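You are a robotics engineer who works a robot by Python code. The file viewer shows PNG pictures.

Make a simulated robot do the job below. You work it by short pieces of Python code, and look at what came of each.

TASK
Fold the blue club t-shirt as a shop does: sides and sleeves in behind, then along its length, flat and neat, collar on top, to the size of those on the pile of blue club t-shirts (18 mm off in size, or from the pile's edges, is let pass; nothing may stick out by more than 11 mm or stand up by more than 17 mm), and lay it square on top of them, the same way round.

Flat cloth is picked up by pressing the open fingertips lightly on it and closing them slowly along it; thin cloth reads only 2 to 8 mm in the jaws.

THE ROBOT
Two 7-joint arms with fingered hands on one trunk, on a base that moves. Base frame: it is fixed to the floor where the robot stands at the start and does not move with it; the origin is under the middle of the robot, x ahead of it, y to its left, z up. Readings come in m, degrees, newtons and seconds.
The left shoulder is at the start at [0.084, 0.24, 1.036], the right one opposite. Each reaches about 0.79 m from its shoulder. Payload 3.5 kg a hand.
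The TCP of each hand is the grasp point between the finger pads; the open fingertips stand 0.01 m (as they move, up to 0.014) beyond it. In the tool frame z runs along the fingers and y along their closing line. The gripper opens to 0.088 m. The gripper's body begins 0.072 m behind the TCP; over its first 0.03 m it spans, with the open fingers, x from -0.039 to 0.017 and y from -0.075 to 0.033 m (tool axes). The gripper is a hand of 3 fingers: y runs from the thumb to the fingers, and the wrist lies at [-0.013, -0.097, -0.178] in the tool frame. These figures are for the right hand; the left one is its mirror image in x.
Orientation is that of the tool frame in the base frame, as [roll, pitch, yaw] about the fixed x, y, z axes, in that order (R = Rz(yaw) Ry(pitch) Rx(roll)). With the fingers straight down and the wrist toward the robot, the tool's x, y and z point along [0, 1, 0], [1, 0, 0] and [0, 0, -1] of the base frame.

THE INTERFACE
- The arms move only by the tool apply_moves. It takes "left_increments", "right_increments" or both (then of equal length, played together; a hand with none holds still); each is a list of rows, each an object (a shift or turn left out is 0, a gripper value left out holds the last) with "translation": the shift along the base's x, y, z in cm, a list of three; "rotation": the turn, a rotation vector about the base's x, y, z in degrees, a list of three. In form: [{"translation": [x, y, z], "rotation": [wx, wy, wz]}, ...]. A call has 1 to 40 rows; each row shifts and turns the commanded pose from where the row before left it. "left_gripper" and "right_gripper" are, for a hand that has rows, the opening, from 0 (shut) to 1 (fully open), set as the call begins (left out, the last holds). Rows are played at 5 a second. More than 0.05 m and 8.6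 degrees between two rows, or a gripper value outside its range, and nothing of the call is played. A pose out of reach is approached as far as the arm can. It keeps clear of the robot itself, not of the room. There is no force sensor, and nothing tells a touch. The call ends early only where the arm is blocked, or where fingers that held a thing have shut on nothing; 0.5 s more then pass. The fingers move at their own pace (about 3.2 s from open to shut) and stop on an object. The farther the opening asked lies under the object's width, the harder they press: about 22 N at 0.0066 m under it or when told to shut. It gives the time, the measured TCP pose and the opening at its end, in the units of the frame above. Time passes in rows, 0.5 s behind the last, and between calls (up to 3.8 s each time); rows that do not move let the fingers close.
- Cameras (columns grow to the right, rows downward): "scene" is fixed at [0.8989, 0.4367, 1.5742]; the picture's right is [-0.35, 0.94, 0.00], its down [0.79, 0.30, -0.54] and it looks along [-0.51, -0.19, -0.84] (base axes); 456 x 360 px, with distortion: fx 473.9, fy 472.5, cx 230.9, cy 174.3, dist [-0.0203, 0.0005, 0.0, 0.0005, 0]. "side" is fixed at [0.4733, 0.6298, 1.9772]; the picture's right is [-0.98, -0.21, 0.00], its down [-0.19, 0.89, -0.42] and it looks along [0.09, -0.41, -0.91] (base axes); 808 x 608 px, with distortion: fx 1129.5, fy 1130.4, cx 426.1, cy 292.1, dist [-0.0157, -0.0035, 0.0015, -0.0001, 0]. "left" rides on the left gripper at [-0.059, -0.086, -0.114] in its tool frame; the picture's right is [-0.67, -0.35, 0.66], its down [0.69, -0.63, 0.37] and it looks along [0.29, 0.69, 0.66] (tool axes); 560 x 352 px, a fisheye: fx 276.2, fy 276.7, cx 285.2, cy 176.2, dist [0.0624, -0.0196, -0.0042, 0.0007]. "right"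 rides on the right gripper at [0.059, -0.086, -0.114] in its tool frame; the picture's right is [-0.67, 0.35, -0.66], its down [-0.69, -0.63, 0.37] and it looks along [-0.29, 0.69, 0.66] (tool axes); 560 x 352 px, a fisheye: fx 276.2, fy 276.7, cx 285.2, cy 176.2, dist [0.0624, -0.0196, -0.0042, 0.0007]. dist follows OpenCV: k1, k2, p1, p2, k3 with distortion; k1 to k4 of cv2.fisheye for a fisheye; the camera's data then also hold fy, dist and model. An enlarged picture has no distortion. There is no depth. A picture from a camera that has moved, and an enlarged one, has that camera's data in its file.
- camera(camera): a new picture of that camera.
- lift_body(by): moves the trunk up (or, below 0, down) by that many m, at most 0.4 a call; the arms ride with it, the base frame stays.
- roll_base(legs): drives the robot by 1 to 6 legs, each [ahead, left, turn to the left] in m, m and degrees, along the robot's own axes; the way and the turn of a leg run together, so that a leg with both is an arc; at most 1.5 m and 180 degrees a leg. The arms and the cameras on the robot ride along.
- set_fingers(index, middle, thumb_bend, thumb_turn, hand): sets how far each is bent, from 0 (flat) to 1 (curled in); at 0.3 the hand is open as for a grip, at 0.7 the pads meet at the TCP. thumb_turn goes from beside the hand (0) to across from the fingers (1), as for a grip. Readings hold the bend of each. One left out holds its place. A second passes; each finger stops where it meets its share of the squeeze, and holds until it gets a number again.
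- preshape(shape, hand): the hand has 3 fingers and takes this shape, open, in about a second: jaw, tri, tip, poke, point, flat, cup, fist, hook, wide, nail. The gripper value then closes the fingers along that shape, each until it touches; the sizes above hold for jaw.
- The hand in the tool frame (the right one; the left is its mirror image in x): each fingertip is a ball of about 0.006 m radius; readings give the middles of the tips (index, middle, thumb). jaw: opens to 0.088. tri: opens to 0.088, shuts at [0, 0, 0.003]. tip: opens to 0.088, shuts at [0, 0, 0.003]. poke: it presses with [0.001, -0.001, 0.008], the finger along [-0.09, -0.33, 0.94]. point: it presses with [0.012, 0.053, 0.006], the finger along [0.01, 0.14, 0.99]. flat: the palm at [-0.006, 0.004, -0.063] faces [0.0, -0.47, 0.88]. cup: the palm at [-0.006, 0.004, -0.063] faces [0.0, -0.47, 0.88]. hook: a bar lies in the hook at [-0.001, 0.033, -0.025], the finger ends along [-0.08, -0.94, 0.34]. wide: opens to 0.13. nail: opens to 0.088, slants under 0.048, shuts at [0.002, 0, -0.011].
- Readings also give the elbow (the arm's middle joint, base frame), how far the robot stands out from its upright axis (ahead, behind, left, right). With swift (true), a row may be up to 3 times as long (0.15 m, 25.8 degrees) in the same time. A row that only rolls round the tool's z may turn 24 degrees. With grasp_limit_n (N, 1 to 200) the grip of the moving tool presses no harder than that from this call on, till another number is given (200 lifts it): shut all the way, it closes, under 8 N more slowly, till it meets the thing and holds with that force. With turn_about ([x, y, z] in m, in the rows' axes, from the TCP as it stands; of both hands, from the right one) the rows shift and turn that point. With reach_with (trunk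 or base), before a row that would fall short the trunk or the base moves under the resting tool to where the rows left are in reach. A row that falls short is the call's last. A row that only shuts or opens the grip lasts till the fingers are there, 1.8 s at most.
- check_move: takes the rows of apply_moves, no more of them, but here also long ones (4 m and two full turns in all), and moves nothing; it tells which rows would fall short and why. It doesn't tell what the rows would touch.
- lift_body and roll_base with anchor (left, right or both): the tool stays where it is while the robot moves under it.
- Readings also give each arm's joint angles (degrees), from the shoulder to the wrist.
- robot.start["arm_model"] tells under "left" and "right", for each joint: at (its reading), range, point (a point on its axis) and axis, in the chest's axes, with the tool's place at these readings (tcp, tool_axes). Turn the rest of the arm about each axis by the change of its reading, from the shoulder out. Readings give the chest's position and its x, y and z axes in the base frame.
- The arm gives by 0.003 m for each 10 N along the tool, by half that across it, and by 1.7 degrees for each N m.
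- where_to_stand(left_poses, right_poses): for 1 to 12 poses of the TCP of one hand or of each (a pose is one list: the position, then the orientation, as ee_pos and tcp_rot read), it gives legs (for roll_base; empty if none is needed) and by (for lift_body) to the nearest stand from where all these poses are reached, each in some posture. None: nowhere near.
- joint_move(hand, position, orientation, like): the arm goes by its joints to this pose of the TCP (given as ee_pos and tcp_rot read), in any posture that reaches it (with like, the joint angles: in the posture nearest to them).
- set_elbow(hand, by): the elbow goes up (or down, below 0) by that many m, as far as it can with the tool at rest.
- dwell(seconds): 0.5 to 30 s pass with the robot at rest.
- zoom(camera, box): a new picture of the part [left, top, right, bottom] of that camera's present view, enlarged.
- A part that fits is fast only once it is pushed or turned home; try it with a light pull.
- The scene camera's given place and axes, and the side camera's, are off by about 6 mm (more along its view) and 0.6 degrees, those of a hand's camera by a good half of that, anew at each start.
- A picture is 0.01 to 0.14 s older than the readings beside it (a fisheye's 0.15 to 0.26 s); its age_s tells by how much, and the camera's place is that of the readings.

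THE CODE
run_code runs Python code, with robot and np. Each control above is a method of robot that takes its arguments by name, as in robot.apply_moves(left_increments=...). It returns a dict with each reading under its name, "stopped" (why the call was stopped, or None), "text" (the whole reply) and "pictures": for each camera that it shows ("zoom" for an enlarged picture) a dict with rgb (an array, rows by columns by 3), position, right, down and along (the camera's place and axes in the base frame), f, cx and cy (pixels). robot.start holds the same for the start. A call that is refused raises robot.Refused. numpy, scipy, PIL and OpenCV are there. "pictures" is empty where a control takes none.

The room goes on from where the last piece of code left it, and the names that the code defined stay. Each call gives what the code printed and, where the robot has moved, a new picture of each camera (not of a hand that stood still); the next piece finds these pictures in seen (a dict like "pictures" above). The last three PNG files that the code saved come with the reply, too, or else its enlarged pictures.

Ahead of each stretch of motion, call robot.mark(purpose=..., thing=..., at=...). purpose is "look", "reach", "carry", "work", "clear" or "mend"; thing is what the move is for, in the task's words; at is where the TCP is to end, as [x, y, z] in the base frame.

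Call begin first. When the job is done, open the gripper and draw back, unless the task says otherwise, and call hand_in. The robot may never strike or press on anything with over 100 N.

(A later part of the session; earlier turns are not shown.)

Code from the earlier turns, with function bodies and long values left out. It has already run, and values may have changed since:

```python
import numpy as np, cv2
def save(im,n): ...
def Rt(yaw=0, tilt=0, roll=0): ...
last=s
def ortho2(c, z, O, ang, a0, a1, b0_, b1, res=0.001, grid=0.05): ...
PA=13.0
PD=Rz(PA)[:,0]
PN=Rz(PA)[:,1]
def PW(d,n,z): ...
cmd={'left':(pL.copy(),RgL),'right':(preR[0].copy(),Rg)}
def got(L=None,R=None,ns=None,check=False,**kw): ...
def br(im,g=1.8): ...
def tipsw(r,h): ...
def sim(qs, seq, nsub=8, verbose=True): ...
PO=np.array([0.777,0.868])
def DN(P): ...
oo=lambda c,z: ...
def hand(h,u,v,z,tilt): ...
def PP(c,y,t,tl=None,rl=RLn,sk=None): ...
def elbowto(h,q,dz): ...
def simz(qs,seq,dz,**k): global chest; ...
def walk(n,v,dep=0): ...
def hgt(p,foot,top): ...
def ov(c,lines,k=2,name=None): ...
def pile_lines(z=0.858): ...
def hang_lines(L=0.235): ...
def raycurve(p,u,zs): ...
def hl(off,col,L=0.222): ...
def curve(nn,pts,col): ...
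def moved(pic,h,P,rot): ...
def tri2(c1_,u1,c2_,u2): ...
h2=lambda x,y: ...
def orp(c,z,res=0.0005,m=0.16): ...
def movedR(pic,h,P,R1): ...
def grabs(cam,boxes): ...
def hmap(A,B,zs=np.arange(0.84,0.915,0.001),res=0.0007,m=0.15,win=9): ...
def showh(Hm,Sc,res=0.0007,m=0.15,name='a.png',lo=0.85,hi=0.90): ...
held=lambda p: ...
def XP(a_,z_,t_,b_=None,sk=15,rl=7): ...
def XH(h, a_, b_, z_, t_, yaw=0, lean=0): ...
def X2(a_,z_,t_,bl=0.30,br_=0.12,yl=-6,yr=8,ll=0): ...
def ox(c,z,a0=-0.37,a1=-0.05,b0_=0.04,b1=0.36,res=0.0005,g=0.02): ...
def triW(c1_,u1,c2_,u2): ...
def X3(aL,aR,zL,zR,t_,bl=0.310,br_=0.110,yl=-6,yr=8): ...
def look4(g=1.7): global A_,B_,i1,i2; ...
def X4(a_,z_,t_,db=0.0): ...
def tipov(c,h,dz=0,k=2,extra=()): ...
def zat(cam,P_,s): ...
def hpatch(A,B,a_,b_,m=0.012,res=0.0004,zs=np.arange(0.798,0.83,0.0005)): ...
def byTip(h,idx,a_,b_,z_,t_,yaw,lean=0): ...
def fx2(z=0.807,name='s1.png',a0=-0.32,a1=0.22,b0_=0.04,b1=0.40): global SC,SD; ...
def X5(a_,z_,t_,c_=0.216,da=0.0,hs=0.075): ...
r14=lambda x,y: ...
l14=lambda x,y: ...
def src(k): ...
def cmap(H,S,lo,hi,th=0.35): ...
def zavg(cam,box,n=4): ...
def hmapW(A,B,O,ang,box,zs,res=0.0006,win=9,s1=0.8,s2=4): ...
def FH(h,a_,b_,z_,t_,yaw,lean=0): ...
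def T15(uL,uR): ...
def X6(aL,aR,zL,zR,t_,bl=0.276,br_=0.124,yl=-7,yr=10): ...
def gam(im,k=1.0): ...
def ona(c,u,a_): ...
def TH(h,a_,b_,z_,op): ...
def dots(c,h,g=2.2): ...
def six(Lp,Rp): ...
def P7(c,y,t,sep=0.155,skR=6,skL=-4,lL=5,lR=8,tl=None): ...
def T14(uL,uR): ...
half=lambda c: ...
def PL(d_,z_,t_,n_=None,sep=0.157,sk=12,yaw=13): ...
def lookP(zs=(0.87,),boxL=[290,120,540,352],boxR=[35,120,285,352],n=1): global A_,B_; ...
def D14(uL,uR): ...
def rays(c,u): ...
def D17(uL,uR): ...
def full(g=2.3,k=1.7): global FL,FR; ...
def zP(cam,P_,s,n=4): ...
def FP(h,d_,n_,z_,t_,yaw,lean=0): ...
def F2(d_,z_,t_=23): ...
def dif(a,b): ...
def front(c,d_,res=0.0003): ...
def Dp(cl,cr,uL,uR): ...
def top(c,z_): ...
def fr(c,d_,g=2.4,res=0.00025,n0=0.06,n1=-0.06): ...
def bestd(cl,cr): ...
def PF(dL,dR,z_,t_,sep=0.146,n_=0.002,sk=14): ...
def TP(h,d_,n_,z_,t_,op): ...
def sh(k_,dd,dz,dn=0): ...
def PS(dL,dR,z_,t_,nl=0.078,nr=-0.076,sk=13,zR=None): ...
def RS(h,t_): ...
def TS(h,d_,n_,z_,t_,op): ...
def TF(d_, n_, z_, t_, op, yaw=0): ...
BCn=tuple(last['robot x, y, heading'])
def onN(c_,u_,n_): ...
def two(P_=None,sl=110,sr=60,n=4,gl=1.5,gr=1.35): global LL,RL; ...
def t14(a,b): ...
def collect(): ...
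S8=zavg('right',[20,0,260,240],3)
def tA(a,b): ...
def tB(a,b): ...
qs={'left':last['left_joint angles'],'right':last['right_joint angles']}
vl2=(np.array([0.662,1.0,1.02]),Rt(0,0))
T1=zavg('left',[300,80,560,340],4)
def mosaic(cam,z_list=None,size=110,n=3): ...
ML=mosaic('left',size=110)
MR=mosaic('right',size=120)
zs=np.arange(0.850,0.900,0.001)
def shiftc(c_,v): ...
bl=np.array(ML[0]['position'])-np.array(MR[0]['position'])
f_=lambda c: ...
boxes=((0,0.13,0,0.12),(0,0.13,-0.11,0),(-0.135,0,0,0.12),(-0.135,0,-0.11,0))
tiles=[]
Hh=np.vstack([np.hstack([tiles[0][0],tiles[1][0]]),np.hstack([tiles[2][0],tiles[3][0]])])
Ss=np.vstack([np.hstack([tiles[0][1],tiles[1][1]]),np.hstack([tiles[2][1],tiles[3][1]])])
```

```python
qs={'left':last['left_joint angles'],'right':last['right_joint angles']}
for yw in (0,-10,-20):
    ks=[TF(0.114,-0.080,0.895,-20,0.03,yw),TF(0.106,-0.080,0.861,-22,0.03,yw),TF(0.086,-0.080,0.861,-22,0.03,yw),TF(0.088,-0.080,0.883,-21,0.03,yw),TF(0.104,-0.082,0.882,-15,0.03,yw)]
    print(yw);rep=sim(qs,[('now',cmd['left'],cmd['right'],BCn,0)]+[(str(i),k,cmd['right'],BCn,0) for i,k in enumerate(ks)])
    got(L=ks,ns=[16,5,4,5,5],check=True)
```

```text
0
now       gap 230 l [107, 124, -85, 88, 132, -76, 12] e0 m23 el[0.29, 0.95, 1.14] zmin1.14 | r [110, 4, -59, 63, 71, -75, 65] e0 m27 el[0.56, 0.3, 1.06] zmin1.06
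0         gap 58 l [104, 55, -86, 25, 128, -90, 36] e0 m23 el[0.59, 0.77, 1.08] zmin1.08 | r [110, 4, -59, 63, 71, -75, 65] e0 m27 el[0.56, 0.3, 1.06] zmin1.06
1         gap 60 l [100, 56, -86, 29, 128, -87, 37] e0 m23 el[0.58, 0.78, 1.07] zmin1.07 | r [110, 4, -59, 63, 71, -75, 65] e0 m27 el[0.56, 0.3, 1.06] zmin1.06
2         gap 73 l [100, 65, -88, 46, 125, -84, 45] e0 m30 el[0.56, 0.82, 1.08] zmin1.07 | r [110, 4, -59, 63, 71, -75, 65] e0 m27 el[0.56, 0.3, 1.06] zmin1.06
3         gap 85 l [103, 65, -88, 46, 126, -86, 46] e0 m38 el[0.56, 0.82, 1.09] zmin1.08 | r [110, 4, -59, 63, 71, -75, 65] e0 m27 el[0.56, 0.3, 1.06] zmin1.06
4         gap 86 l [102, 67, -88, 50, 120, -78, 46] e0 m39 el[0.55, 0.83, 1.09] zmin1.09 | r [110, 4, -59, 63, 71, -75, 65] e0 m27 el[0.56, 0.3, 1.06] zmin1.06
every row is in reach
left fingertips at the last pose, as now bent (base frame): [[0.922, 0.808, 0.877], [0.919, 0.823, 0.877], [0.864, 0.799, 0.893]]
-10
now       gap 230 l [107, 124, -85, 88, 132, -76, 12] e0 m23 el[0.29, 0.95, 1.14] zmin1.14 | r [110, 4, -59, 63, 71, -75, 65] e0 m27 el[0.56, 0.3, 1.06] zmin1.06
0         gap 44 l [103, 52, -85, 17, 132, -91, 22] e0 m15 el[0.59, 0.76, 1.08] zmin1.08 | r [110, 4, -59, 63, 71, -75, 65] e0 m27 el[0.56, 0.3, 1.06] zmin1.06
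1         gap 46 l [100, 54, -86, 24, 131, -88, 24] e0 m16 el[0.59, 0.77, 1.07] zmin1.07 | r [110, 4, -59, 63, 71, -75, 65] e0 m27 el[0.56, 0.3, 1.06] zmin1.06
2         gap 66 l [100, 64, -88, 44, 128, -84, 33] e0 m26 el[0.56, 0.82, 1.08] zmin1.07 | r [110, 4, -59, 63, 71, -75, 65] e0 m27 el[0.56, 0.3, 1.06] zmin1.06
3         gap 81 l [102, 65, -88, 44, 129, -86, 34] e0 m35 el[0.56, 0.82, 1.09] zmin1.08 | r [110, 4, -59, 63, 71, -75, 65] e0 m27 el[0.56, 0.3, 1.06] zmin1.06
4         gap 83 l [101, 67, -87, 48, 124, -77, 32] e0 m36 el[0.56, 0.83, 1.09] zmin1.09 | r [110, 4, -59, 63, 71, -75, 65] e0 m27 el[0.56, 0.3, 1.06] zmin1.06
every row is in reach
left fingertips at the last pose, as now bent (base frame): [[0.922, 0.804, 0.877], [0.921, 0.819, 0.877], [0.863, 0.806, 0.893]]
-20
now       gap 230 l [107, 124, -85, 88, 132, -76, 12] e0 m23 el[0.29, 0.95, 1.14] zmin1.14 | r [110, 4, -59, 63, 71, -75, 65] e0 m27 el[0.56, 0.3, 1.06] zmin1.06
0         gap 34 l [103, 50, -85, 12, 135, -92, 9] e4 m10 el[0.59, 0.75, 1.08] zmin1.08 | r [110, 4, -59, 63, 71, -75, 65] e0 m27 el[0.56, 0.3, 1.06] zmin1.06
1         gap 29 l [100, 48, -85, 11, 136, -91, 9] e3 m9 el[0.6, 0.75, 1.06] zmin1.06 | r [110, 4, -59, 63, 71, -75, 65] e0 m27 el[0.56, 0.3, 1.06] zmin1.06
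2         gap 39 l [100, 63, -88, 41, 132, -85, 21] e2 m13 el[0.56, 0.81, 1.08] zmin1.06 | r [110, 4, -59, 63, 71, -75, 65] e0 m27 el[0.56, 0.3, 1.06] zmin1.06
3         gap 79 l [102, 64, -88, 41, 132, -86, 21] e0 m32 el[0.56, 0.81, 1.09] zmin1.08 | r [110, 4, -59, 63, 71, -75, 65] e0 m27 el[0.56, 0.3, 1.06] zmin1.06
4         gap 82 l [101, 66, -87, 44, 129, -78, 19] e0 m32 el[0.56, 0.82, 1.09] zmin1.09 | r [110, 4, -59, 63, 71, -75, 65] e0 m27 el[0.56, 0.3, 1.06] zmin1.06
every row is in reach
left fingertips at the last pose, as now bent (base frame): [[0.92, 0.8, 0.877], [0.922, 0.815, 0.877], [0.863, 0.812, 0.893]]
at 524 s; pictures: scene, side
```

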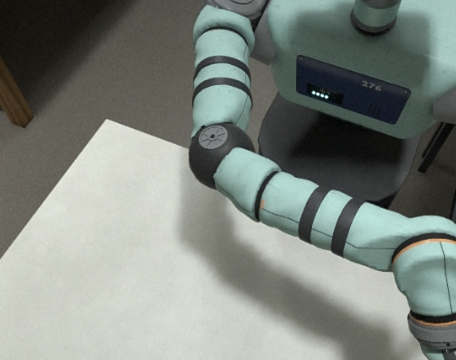

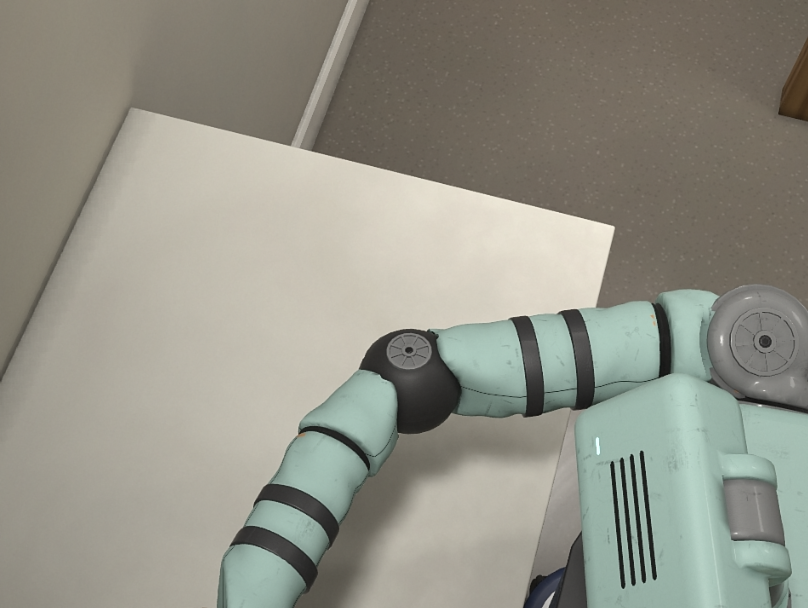

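```python
k1=TF(0.111,-0.079,0.886,-21,0.03)
robot.mark(purpose='mend',thing='right shoulder of the blue club t-shirt',at=[float(x) for x in k1[0]])
r=robot.set_fingers(index=0.69,middle=0.69,thumb_bend=0.22,hand='left')
km=TF(0.10,-0.065,0.94,-16,0.03)
r=got(L=[km,k1],ns=[12,6])
print(np.round(DN(tipsw(last,'left')),4));two(PW(0.1,-0.08,0.872),120,70,4,1.4,1.35)
```

```text
t 529.8 stopped None
left [0.9004, 0.811, 0.8928] [-159.9, 0.9, 103.3] w 0.0481 bend [0.7, 0.69, 0.23, 1.0] q [102.9, 58.9, -82.9, 32.8, 124.1, -89.7, 40.9] el [0.576, 0.792, 1.082]
right [0.7474, 0.6551, 0.9655] [166.4, -0.1, 127.3] w 0.0315 bend [0.56, 0.56, 0.55, 1.0] q [111.1, 4.6, -58.3, 65.5, 71.2, -76.8, 66.6] el [0.558, 0.293, 1.056]
base [0.1704, 0.4303, -4.3] chest [0.2316, 0.4325, 1.0379] trunk [-0.125, 0.329]
  left ab [0.1573 0.777  0.8928] meas-cmd mm [ 2.6 -1.8  1.4] rot [ 0.2 -0.9 -0. ] tips z [0.8883 0.888  0.9122]
  right ab [0.0132 0.6128 0.9655] meas-cmd mm [-0.1 -0.1  0.2] rot [0. 0. 0.] tips z [0.9676 0.9673 0.9579]
[[ 0.1128 -0.0885  0.8883]
 [ 0.113  -0.0728  0.888 ]
 [ 0.0559 -0.0792  0.9122]]
at 530 s; pictures: scene, left, side, a.png
```

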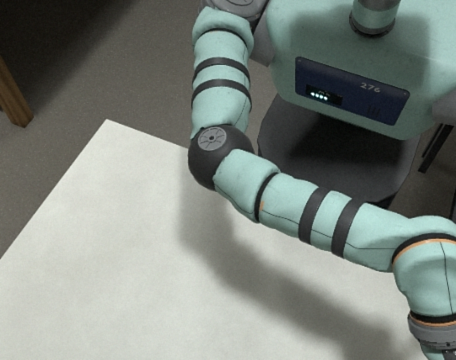

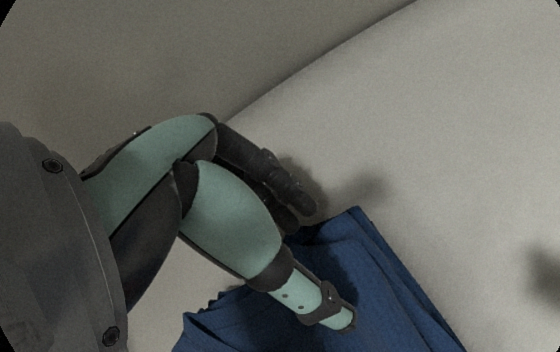

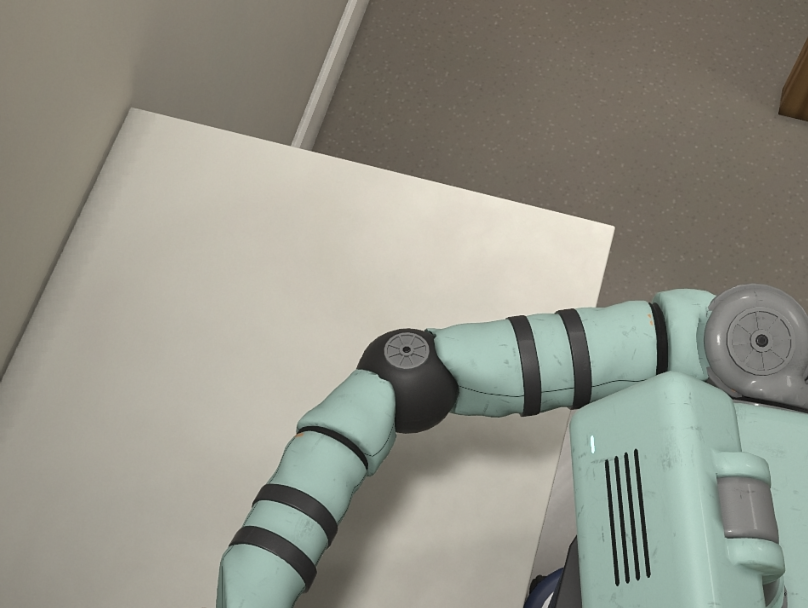

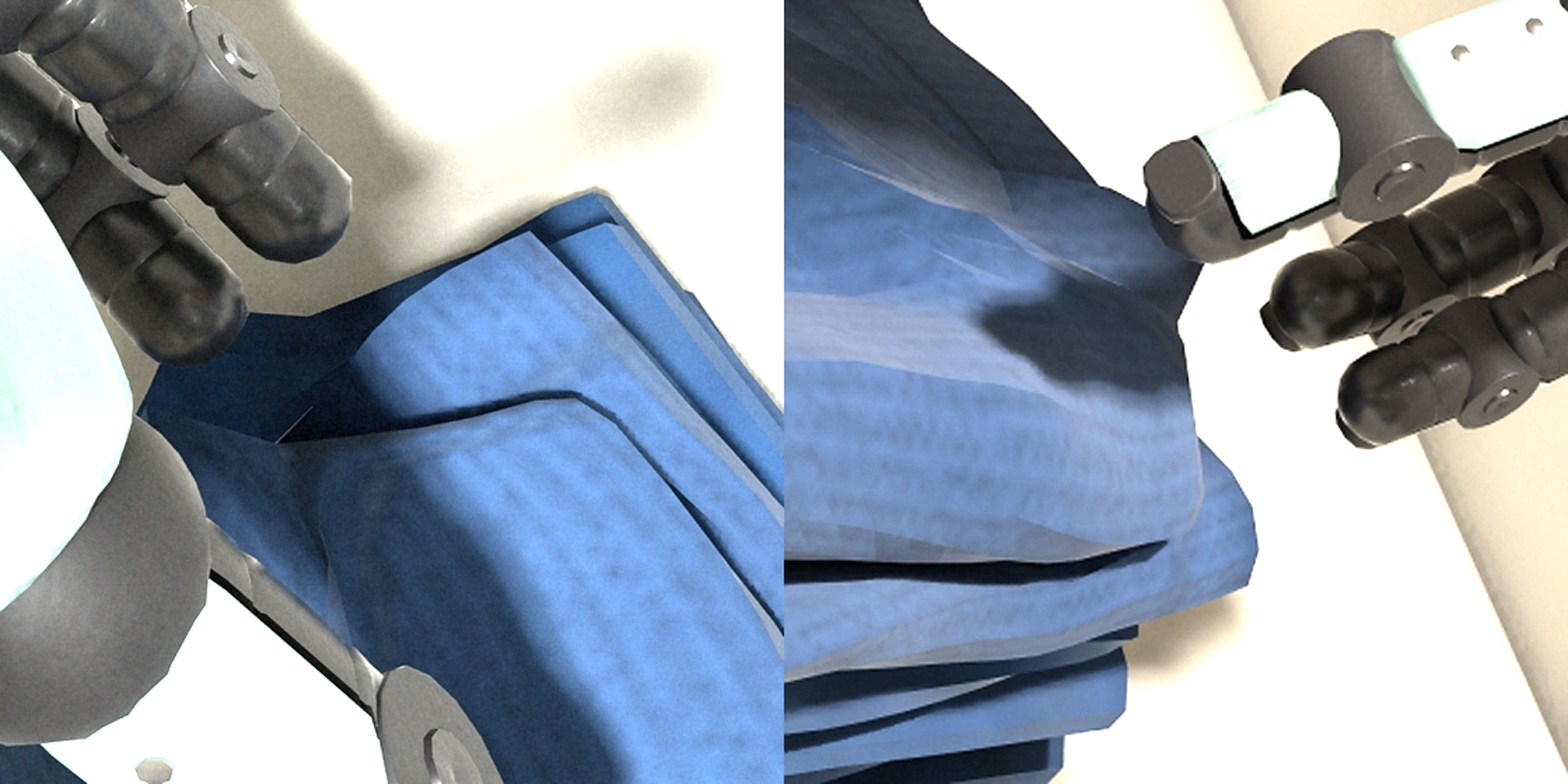

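```python
print('tip',t14((138,415),(1204,263)),'root',t14((278,443),(1178,320)))
for a in [(400,428),(480,415),(540,402),(575,398),(612,420)]:
    print(a,min([(t14(a,b)[1],b,t14(a,b)[0].tolist()) for b in [(1187,360),(1192,400),(1196,440),(1200,480),(1200,505),(1190,530),(1168,541)]]))
for a in [(528,231),(490,245),(430,280),(390,320)]:
    print('hem',a,min([(t14(a,b)[1],b,t14(a,b)[0].tolist()) for b in [(1250,585),(1257,550),(1253,515),(1240,485),(1220,460),(1200,437)]]))
print('pile',t14((600,190),(1124,705)),t14((612,224),(1125,648)),t14((612,224),(1138,625)),t14((600,190),(1125,648)))
```

```text
tip (array([ 0.1101, -0.0611,  0.88  ]), np.float64(3.5)) root (array([ 0.0992, -0.0699,  0.8783]), np.float64(1.0))
(400, 428) (np.float64(1.2), (1192, 400), [0.0931, -0.0807, 0.8775])
(480, 415) (np.float64(0.2), (1196, 440), [0.0893, -0.0869, 0.8771])
(540, 402) (np.float64(0.4), (1200, 480), [0.087, -0.0918, 0.876])
(575, 398) (np.float64(0.2), (1200, 505), [0.0854, -0.0945, 0.8751])
(612, 420) (np.float64(0.8), (1200, 505), [0.0817, -0.0961, 0.8774])
hem (528, 231) (np.float64(1.5), (1257, 550), [0.1008, -0.0989, 0.869])
hem (490, 245) (np.float64(1.9), (1257, 550), [0.1027, -0.0966, 0.868])
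hem (430, 280) (np.float64(0.4), (1240, 485), [0.1033, -0.0895, 0.8706])
hem (390, 320) (np.float64(1.3), (1200, 437), [0.103, -0.0824, 0.8695])
pile (array([ 0.1061, -0.1013,  0.8361]), np.float64(1.7)) (array([ 0.1002, -0.0995,  0.8452]), np.float64(5.5)) (array([ 0.0992, -0.0995,  0.8494]), np.float64(7.0)) (array([ 0.1041, -0.0994,  0.8426]), np.float64(7.7))
at 530 s; pictures: none, as the robot has not moved
```

```python
ks=[TF(0.104,-0.080,0.870,-22,0.03),TF(0.100,-0.080,0.8615,-22,0.03),TF(0.084,-0.080,0.8605,-22,0.03)]
r=got(L=ks,ns=[4,3,6])
print(np.round(DN(tipsw(last,'left')),4));two(PW(0.092,-0.08,0.872),120,70,4,1.6,1.45)
```

```text
t 533.5 stopped None
left [0.8744, 0.8043, 0.8669] [-158.7, 1.1, 103.4] w 0.0481 bend [0.7, 0.69, 0.23, 1.0] q [100.7, 66.9, -86.4, 50.5, 123.2, -84.4, 48.0] el [0.553, 0.83, 1.084]
right [0.7474, 0.6551, 0.9654] [166.4, -0.1, 127.3] w 0.0315 bend [0.56, 0.56, 0.55, 1.0] q [110.9, 4.6, -58.4, 65.4, 71.1, -76.7, 66.5] el [0.557, 0.293, 1.056]
base [0.1704, 0.4303, -4.3] chest [0.2312, 0.4325, 1.0386] trunk [-0.125, 0.329]
  left ab [0.1317 0.7688 0.8669] meas-cmd mm [ 2.6 -1.5  0.9] rot [-0.  -0.7  0. ] tips z [0.8623 0.862  0.8874]
  right ab [0.0132 0.6128 0.9654] meas-cmd mm [-0.1 -0.1  0.1] rot [0. 0. 0.] tips z [0.9675 0.9672 0.9578]
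[[ 0.0859 -0.0892  0.8623]
 [ 0.0861 -0.0735  0.862 ]
 [ 0.0294 -0.0798  0.8874]]
at 535 s; pictures: scene, left, side, a.png
```

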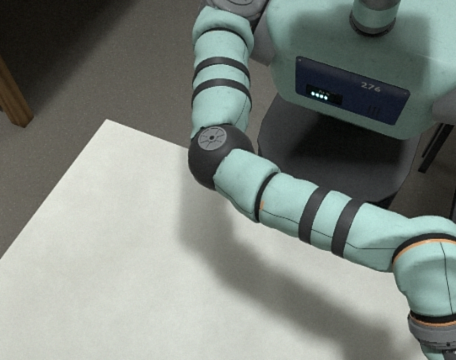

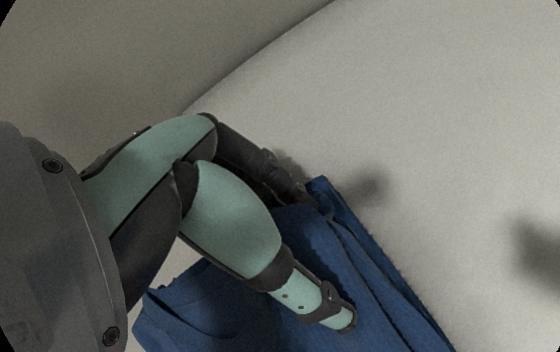

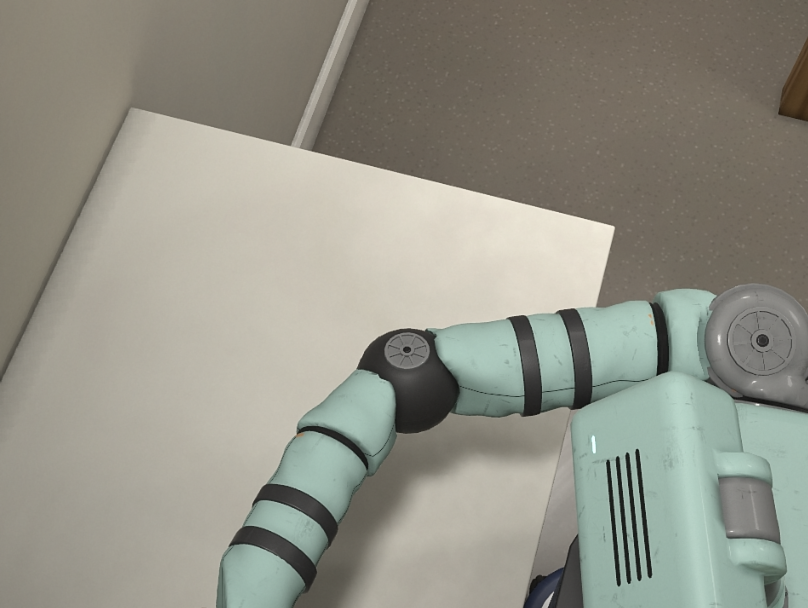

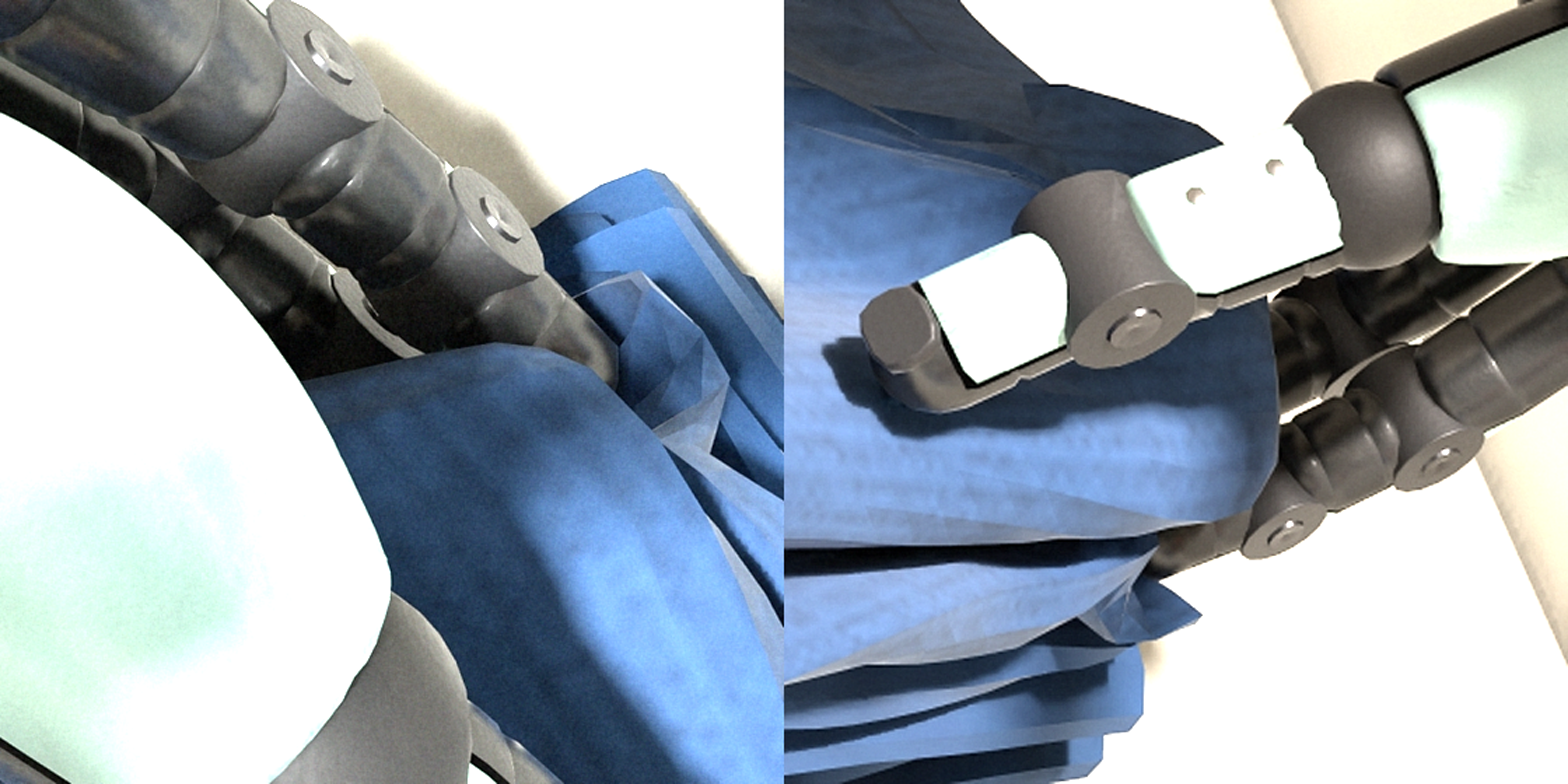

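```python
k12=(cmd['left'][0]+[0,0,0.022]+0.001*PD,cmd['left'][1])
r=got(L=[k12],ns=[7])
print(np.round(DN(tipsw(last,'left')),4));two(PW(0.092,-0.082,0.876),120,70,4,1.6,1.45)
```

```text
t 536.5 stopped None
left [0.8754, 0.8044, 0.889] [-158.8, 1.1, 103.4] w 0.0479 bend [0.7, 0.69, 0.23, 1.0] q [102.8, 66.9, -85.7, 49.1, 124.4, -87.9, 48.5] el [0.554, 0.827, 1.092]
right [0.7474, 0.655, 0.9655] [166.4, -0.1, 127.3] w 0.0315 bend [0.56, 0.56, 0.55, 1.0] q [110.9, 4.6, -58.4, 65.4, 71.1, -76.7, 66.5] el [0.557, 0.293, 1.056]
base [0.1704, 0.4303, -4.3] chest [0.2312, 0.4325, 1.0386] trunk [-0.125, 0.329]
  left ab [0.1327 0.769  0.889 ] meas-cmd mm [ 2.6 -1.6  1. ] rot [ 0.  -0.8  0. ] tips z [0.8844 0.8841 0.9094]
  right ab [0.0132 0.6127 0.9655] meas-cmd mm [-0.1 -0.2  0.2] rot [0. 0. 0.] tips z [0.9676 0.9673 0.9579]
[[ 0.0869 -0.0894  0.8844]
 [ 0.0871 -0.0737  0.8841]
 [ 0.0304 -0.08    0.9094]]
at 536 s; pictures: scene, left, side, a.png
```

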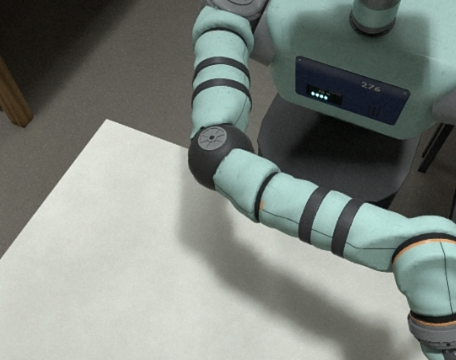

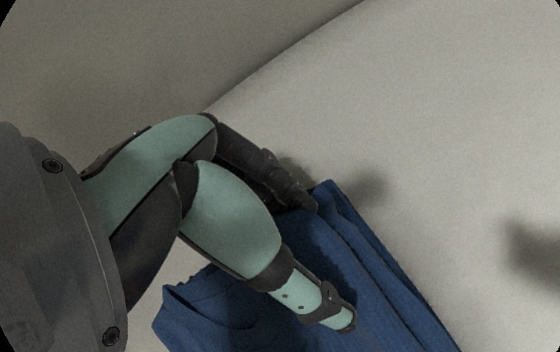

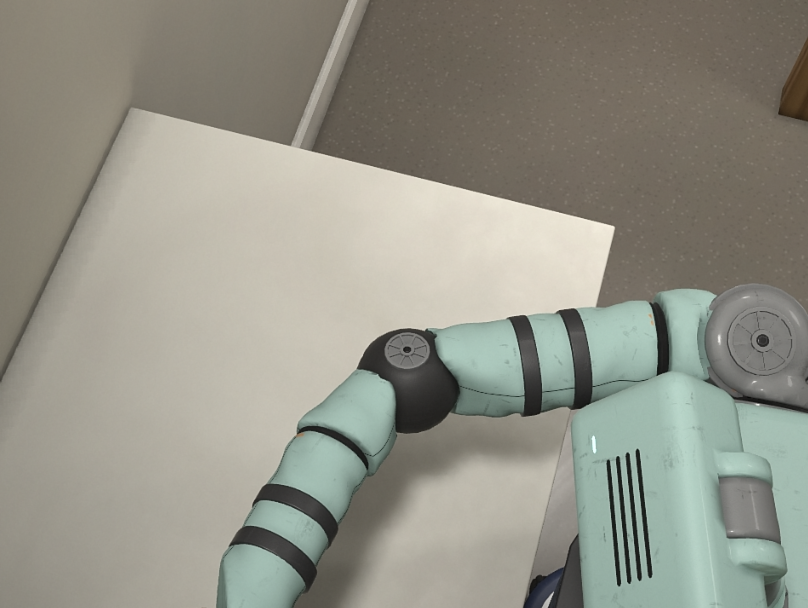

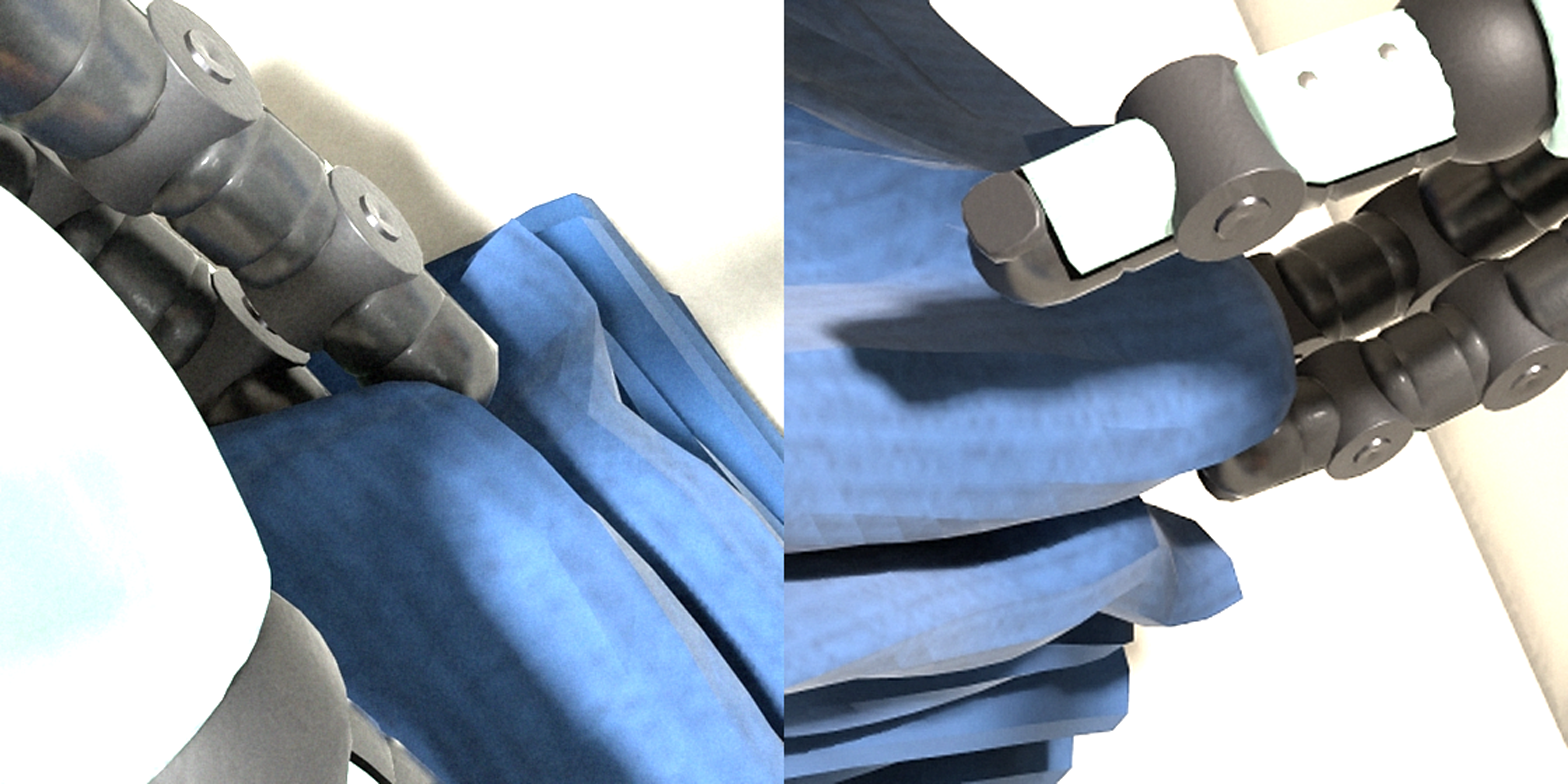

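```python
S9=zavg('right',[20,0,260,240],2)
r=robot.set_fingers(index=0.72,middle=0.72,thumb_bend=0.78,hand='left')
k13=(cmd['left'][0]+0.009*PD-0.001*PN+[0,0,-0.001],TF(0,0,0,-18,0)[1])
r=got(L=[cmd['left'],k13],ns=[3,6])
print(np.round(DN(tipsw(last,'left')),4));two(PW(0.098,-0.082,0.876),120,70,4,1.6,1.45)
S10=zavg('right',[20,0,260,240],2)
save(br(np.hstack([ortho2(w,0.872,PO,PA,-0.16,0.155,-0.14,0.14,0.0006,0.02) for w in (S8,S9,S10)]),1.2),'b.png')
```

```text
t 540.2 stopped None
left [0.8843, 0.8056, 0.8878] [-162.9, 0.8, 103.3] w 0.0 bend [0.69, 0.72, 0.69, 1.0] q [102.4, 68.2, -85.7, 52.5, 119.7, -82.6, 49.0] el [0.55, 0.833, 1.092]
right [0.7474, 0.655, 0.9654] [166.4, -0.1, 127.3] w 0.0315 bend [0.56, 0.56, 0.55, 1.0] q [110.9, 4.6, -58.4, 65.4, 71.1, -76.7, 66.5] el [0.557, 0.293, 1.056]
base [0.1704, 0.4303, -4.3] chest [0.2311, 0.4326, 1.0386] trunk [-0.125, 0.329]
  left ab [0.1415 0.7707 0.8878] meas-cmd mm [ 2.5 -1.5  0.8] rot [ 0.4 -0.8  0. ] tips z [0.8835 0.8861 0.8875]
  right ab [0.0132 0.6127 0.9654] meas-cmd mm [-0.1 -0.2  0.1] rot [0. 0. 0.] tips z [0.9675 0.9672 0.9578]
[[ 0.0983 -0.0901  0.8835]
 [ 0.0927 -0.0764  0.8861]
 [ 0.0842 -0.088   0.8875]]
at 542 s; pictures: scene, left, side, a.png, b.png
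```

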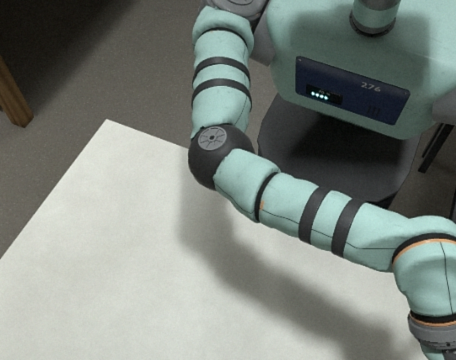

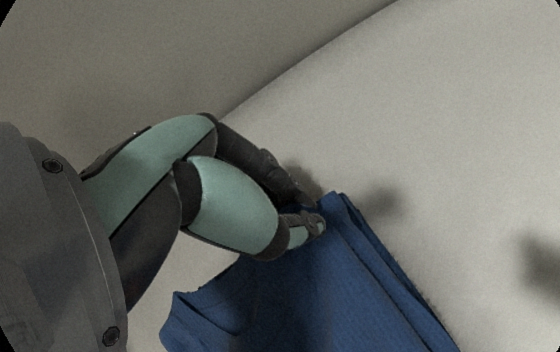

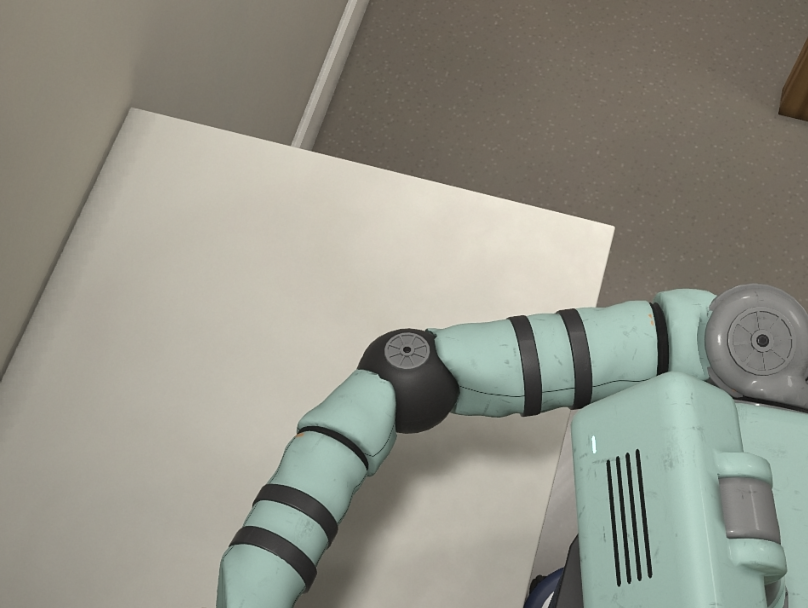

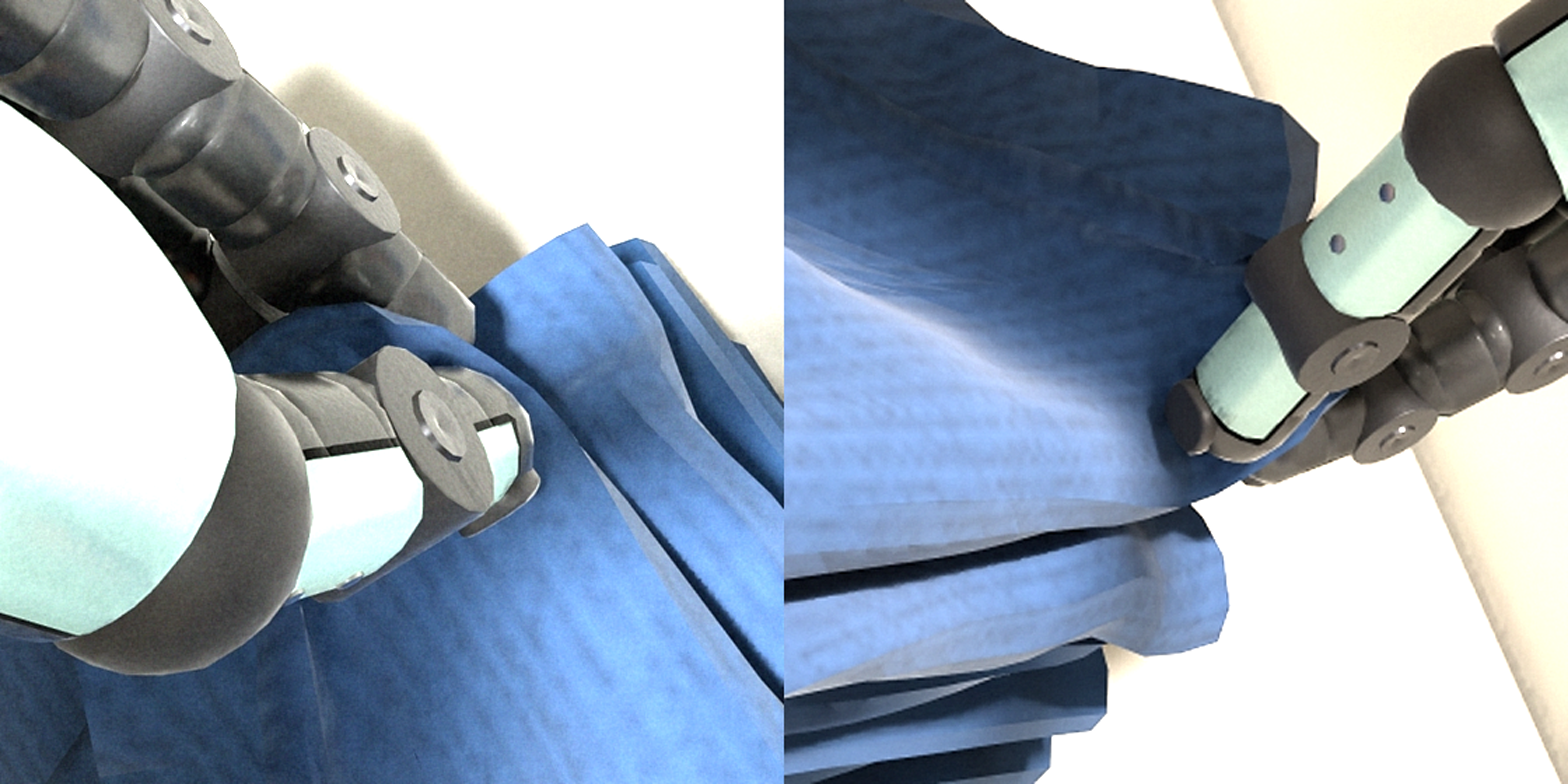

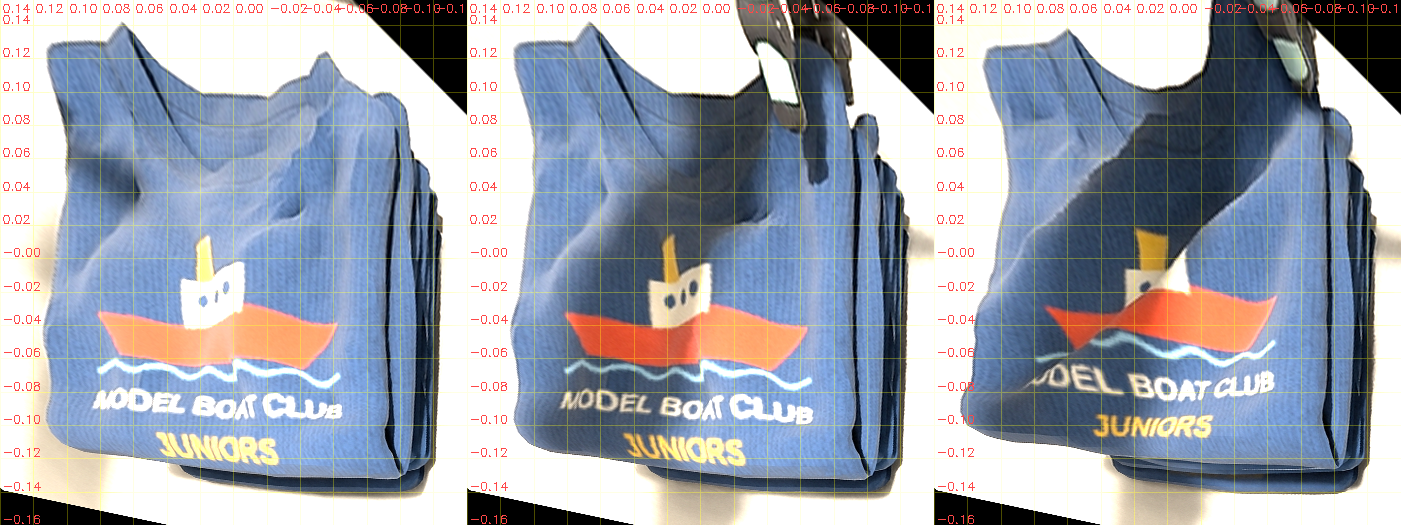

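```python
k14=(cmd['left'][0]-0.001*PD+[0,0,-0.005],TF(0,0,0,-18,0)[1])
r=got(L=[k14],ns=[3])
k15=(k14[0]+0.004*PD+[0,0,0.002],TF(0,0,0,-14,0)[1]);k16=(k14[0]-0.002*PD+[0,0,0.055],TF(0,0,0,-4,0)[1])
robot.mark(purpose='clear',thing='right shoulder of the blue club t-shirt',at=[float(x) for x in k16[0]])
r=got(L=[k15,k16],ns=[8,7],left_gripper=0.55)
two(PW(0.098,-0.075,0.872),120,80,4,1.6,1.45)
S11=zavg('right',[20,0,260,240],3)
save(np.hstack([cv2.resize(br(S10['rgb'],1.3),(525,525)),cv2.resize(br(S11['rgb'],1.3),(525,525)),br(ortho2(S11,0.872,PO,PA,-0.16,0.155,-0.14,0.14,0.0006,0.02),1.2)[:525]]),'b.png')
```

```text
t 543.4 stopped None
left [0.8834, 0.8045, 0.8826] [-162.9, 0.8, 103.3] w 0.0 bend [0.69, 0.72, 0.69, 1.0] q [101.9, 68.4, -85.8, 53.4, 119.2, -81.8, 49.3] el [0.549, 0.834, 1.091]
right [0.7475, 0.655, 0.9654] [166.4, -0.1, 127.3] w 0.0315 bend [0.56, 0.56, 0.55, 1.0] q [110.9, 4.6, -58.4, 65.4, 71.1, -76.7, 66.5] el [0.557, 0.293, 1.056]
base [0.1704, 0.4303, -4.3] chest [0.2312, 0.4326, 1.0386] trunk [-0.125, 0.329]
  left ab [0.1407 0.7696 0.8826] meas-cmd mm [ 2.6 -2.3  0.6] rot [ 0.4 -0.8  0. ] tips z [0.8783 0.8809 0.8823]
  right ab [0.0133 0.6127 0.9654] meas-cmd mm [ 0.  -0.2  0.1] rot [0. 0. 0.] tips z [0.9675 0.9672 0.9578]
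t 546.9 stopped None
left [0.8804, 0.8046, 0.9378] [-176.8, 0.9, 103.1] w 0.0483 bend [0.48, 0.48, 0.49, 1.0] q [105.4, 79.6, -84.7, 73.1, 104.8, -73.0, 59.1] el [0.509, 0.872, 1.116]
right [0.7475, 0.6549, 0.9654] [166.4, -0.1, 127.3] w 0.0315 bend [0.56, 0.56, 0.55, 1.0] q [110.9, 4.6, -58.4, 65.3, 71.2, -76.7, 66.4] el [0.557, 0.293, 1.056]
base [0.1704, 0.4303, -4.3] chest [0.2309, 0.4326, 1.0386] trunk [-0.125, 0.329]
  left ab [0.1377 0.7695 0.9378] meas-cmd mm [ 1.6 -1.8  0.8] rot [ 0.3 -0.8  0. ] tips z [0.9325 0.9326 0.9368]
  right ab [0.0133 0.6126 0.9654] meas-cmd mm [ 0.  -0.3  0.1] rot [0. 0. 0.] tips z [0.9675 0.9672 0.9578]
at 547 s; pictures: scene, left, side, a.png, b.png
```

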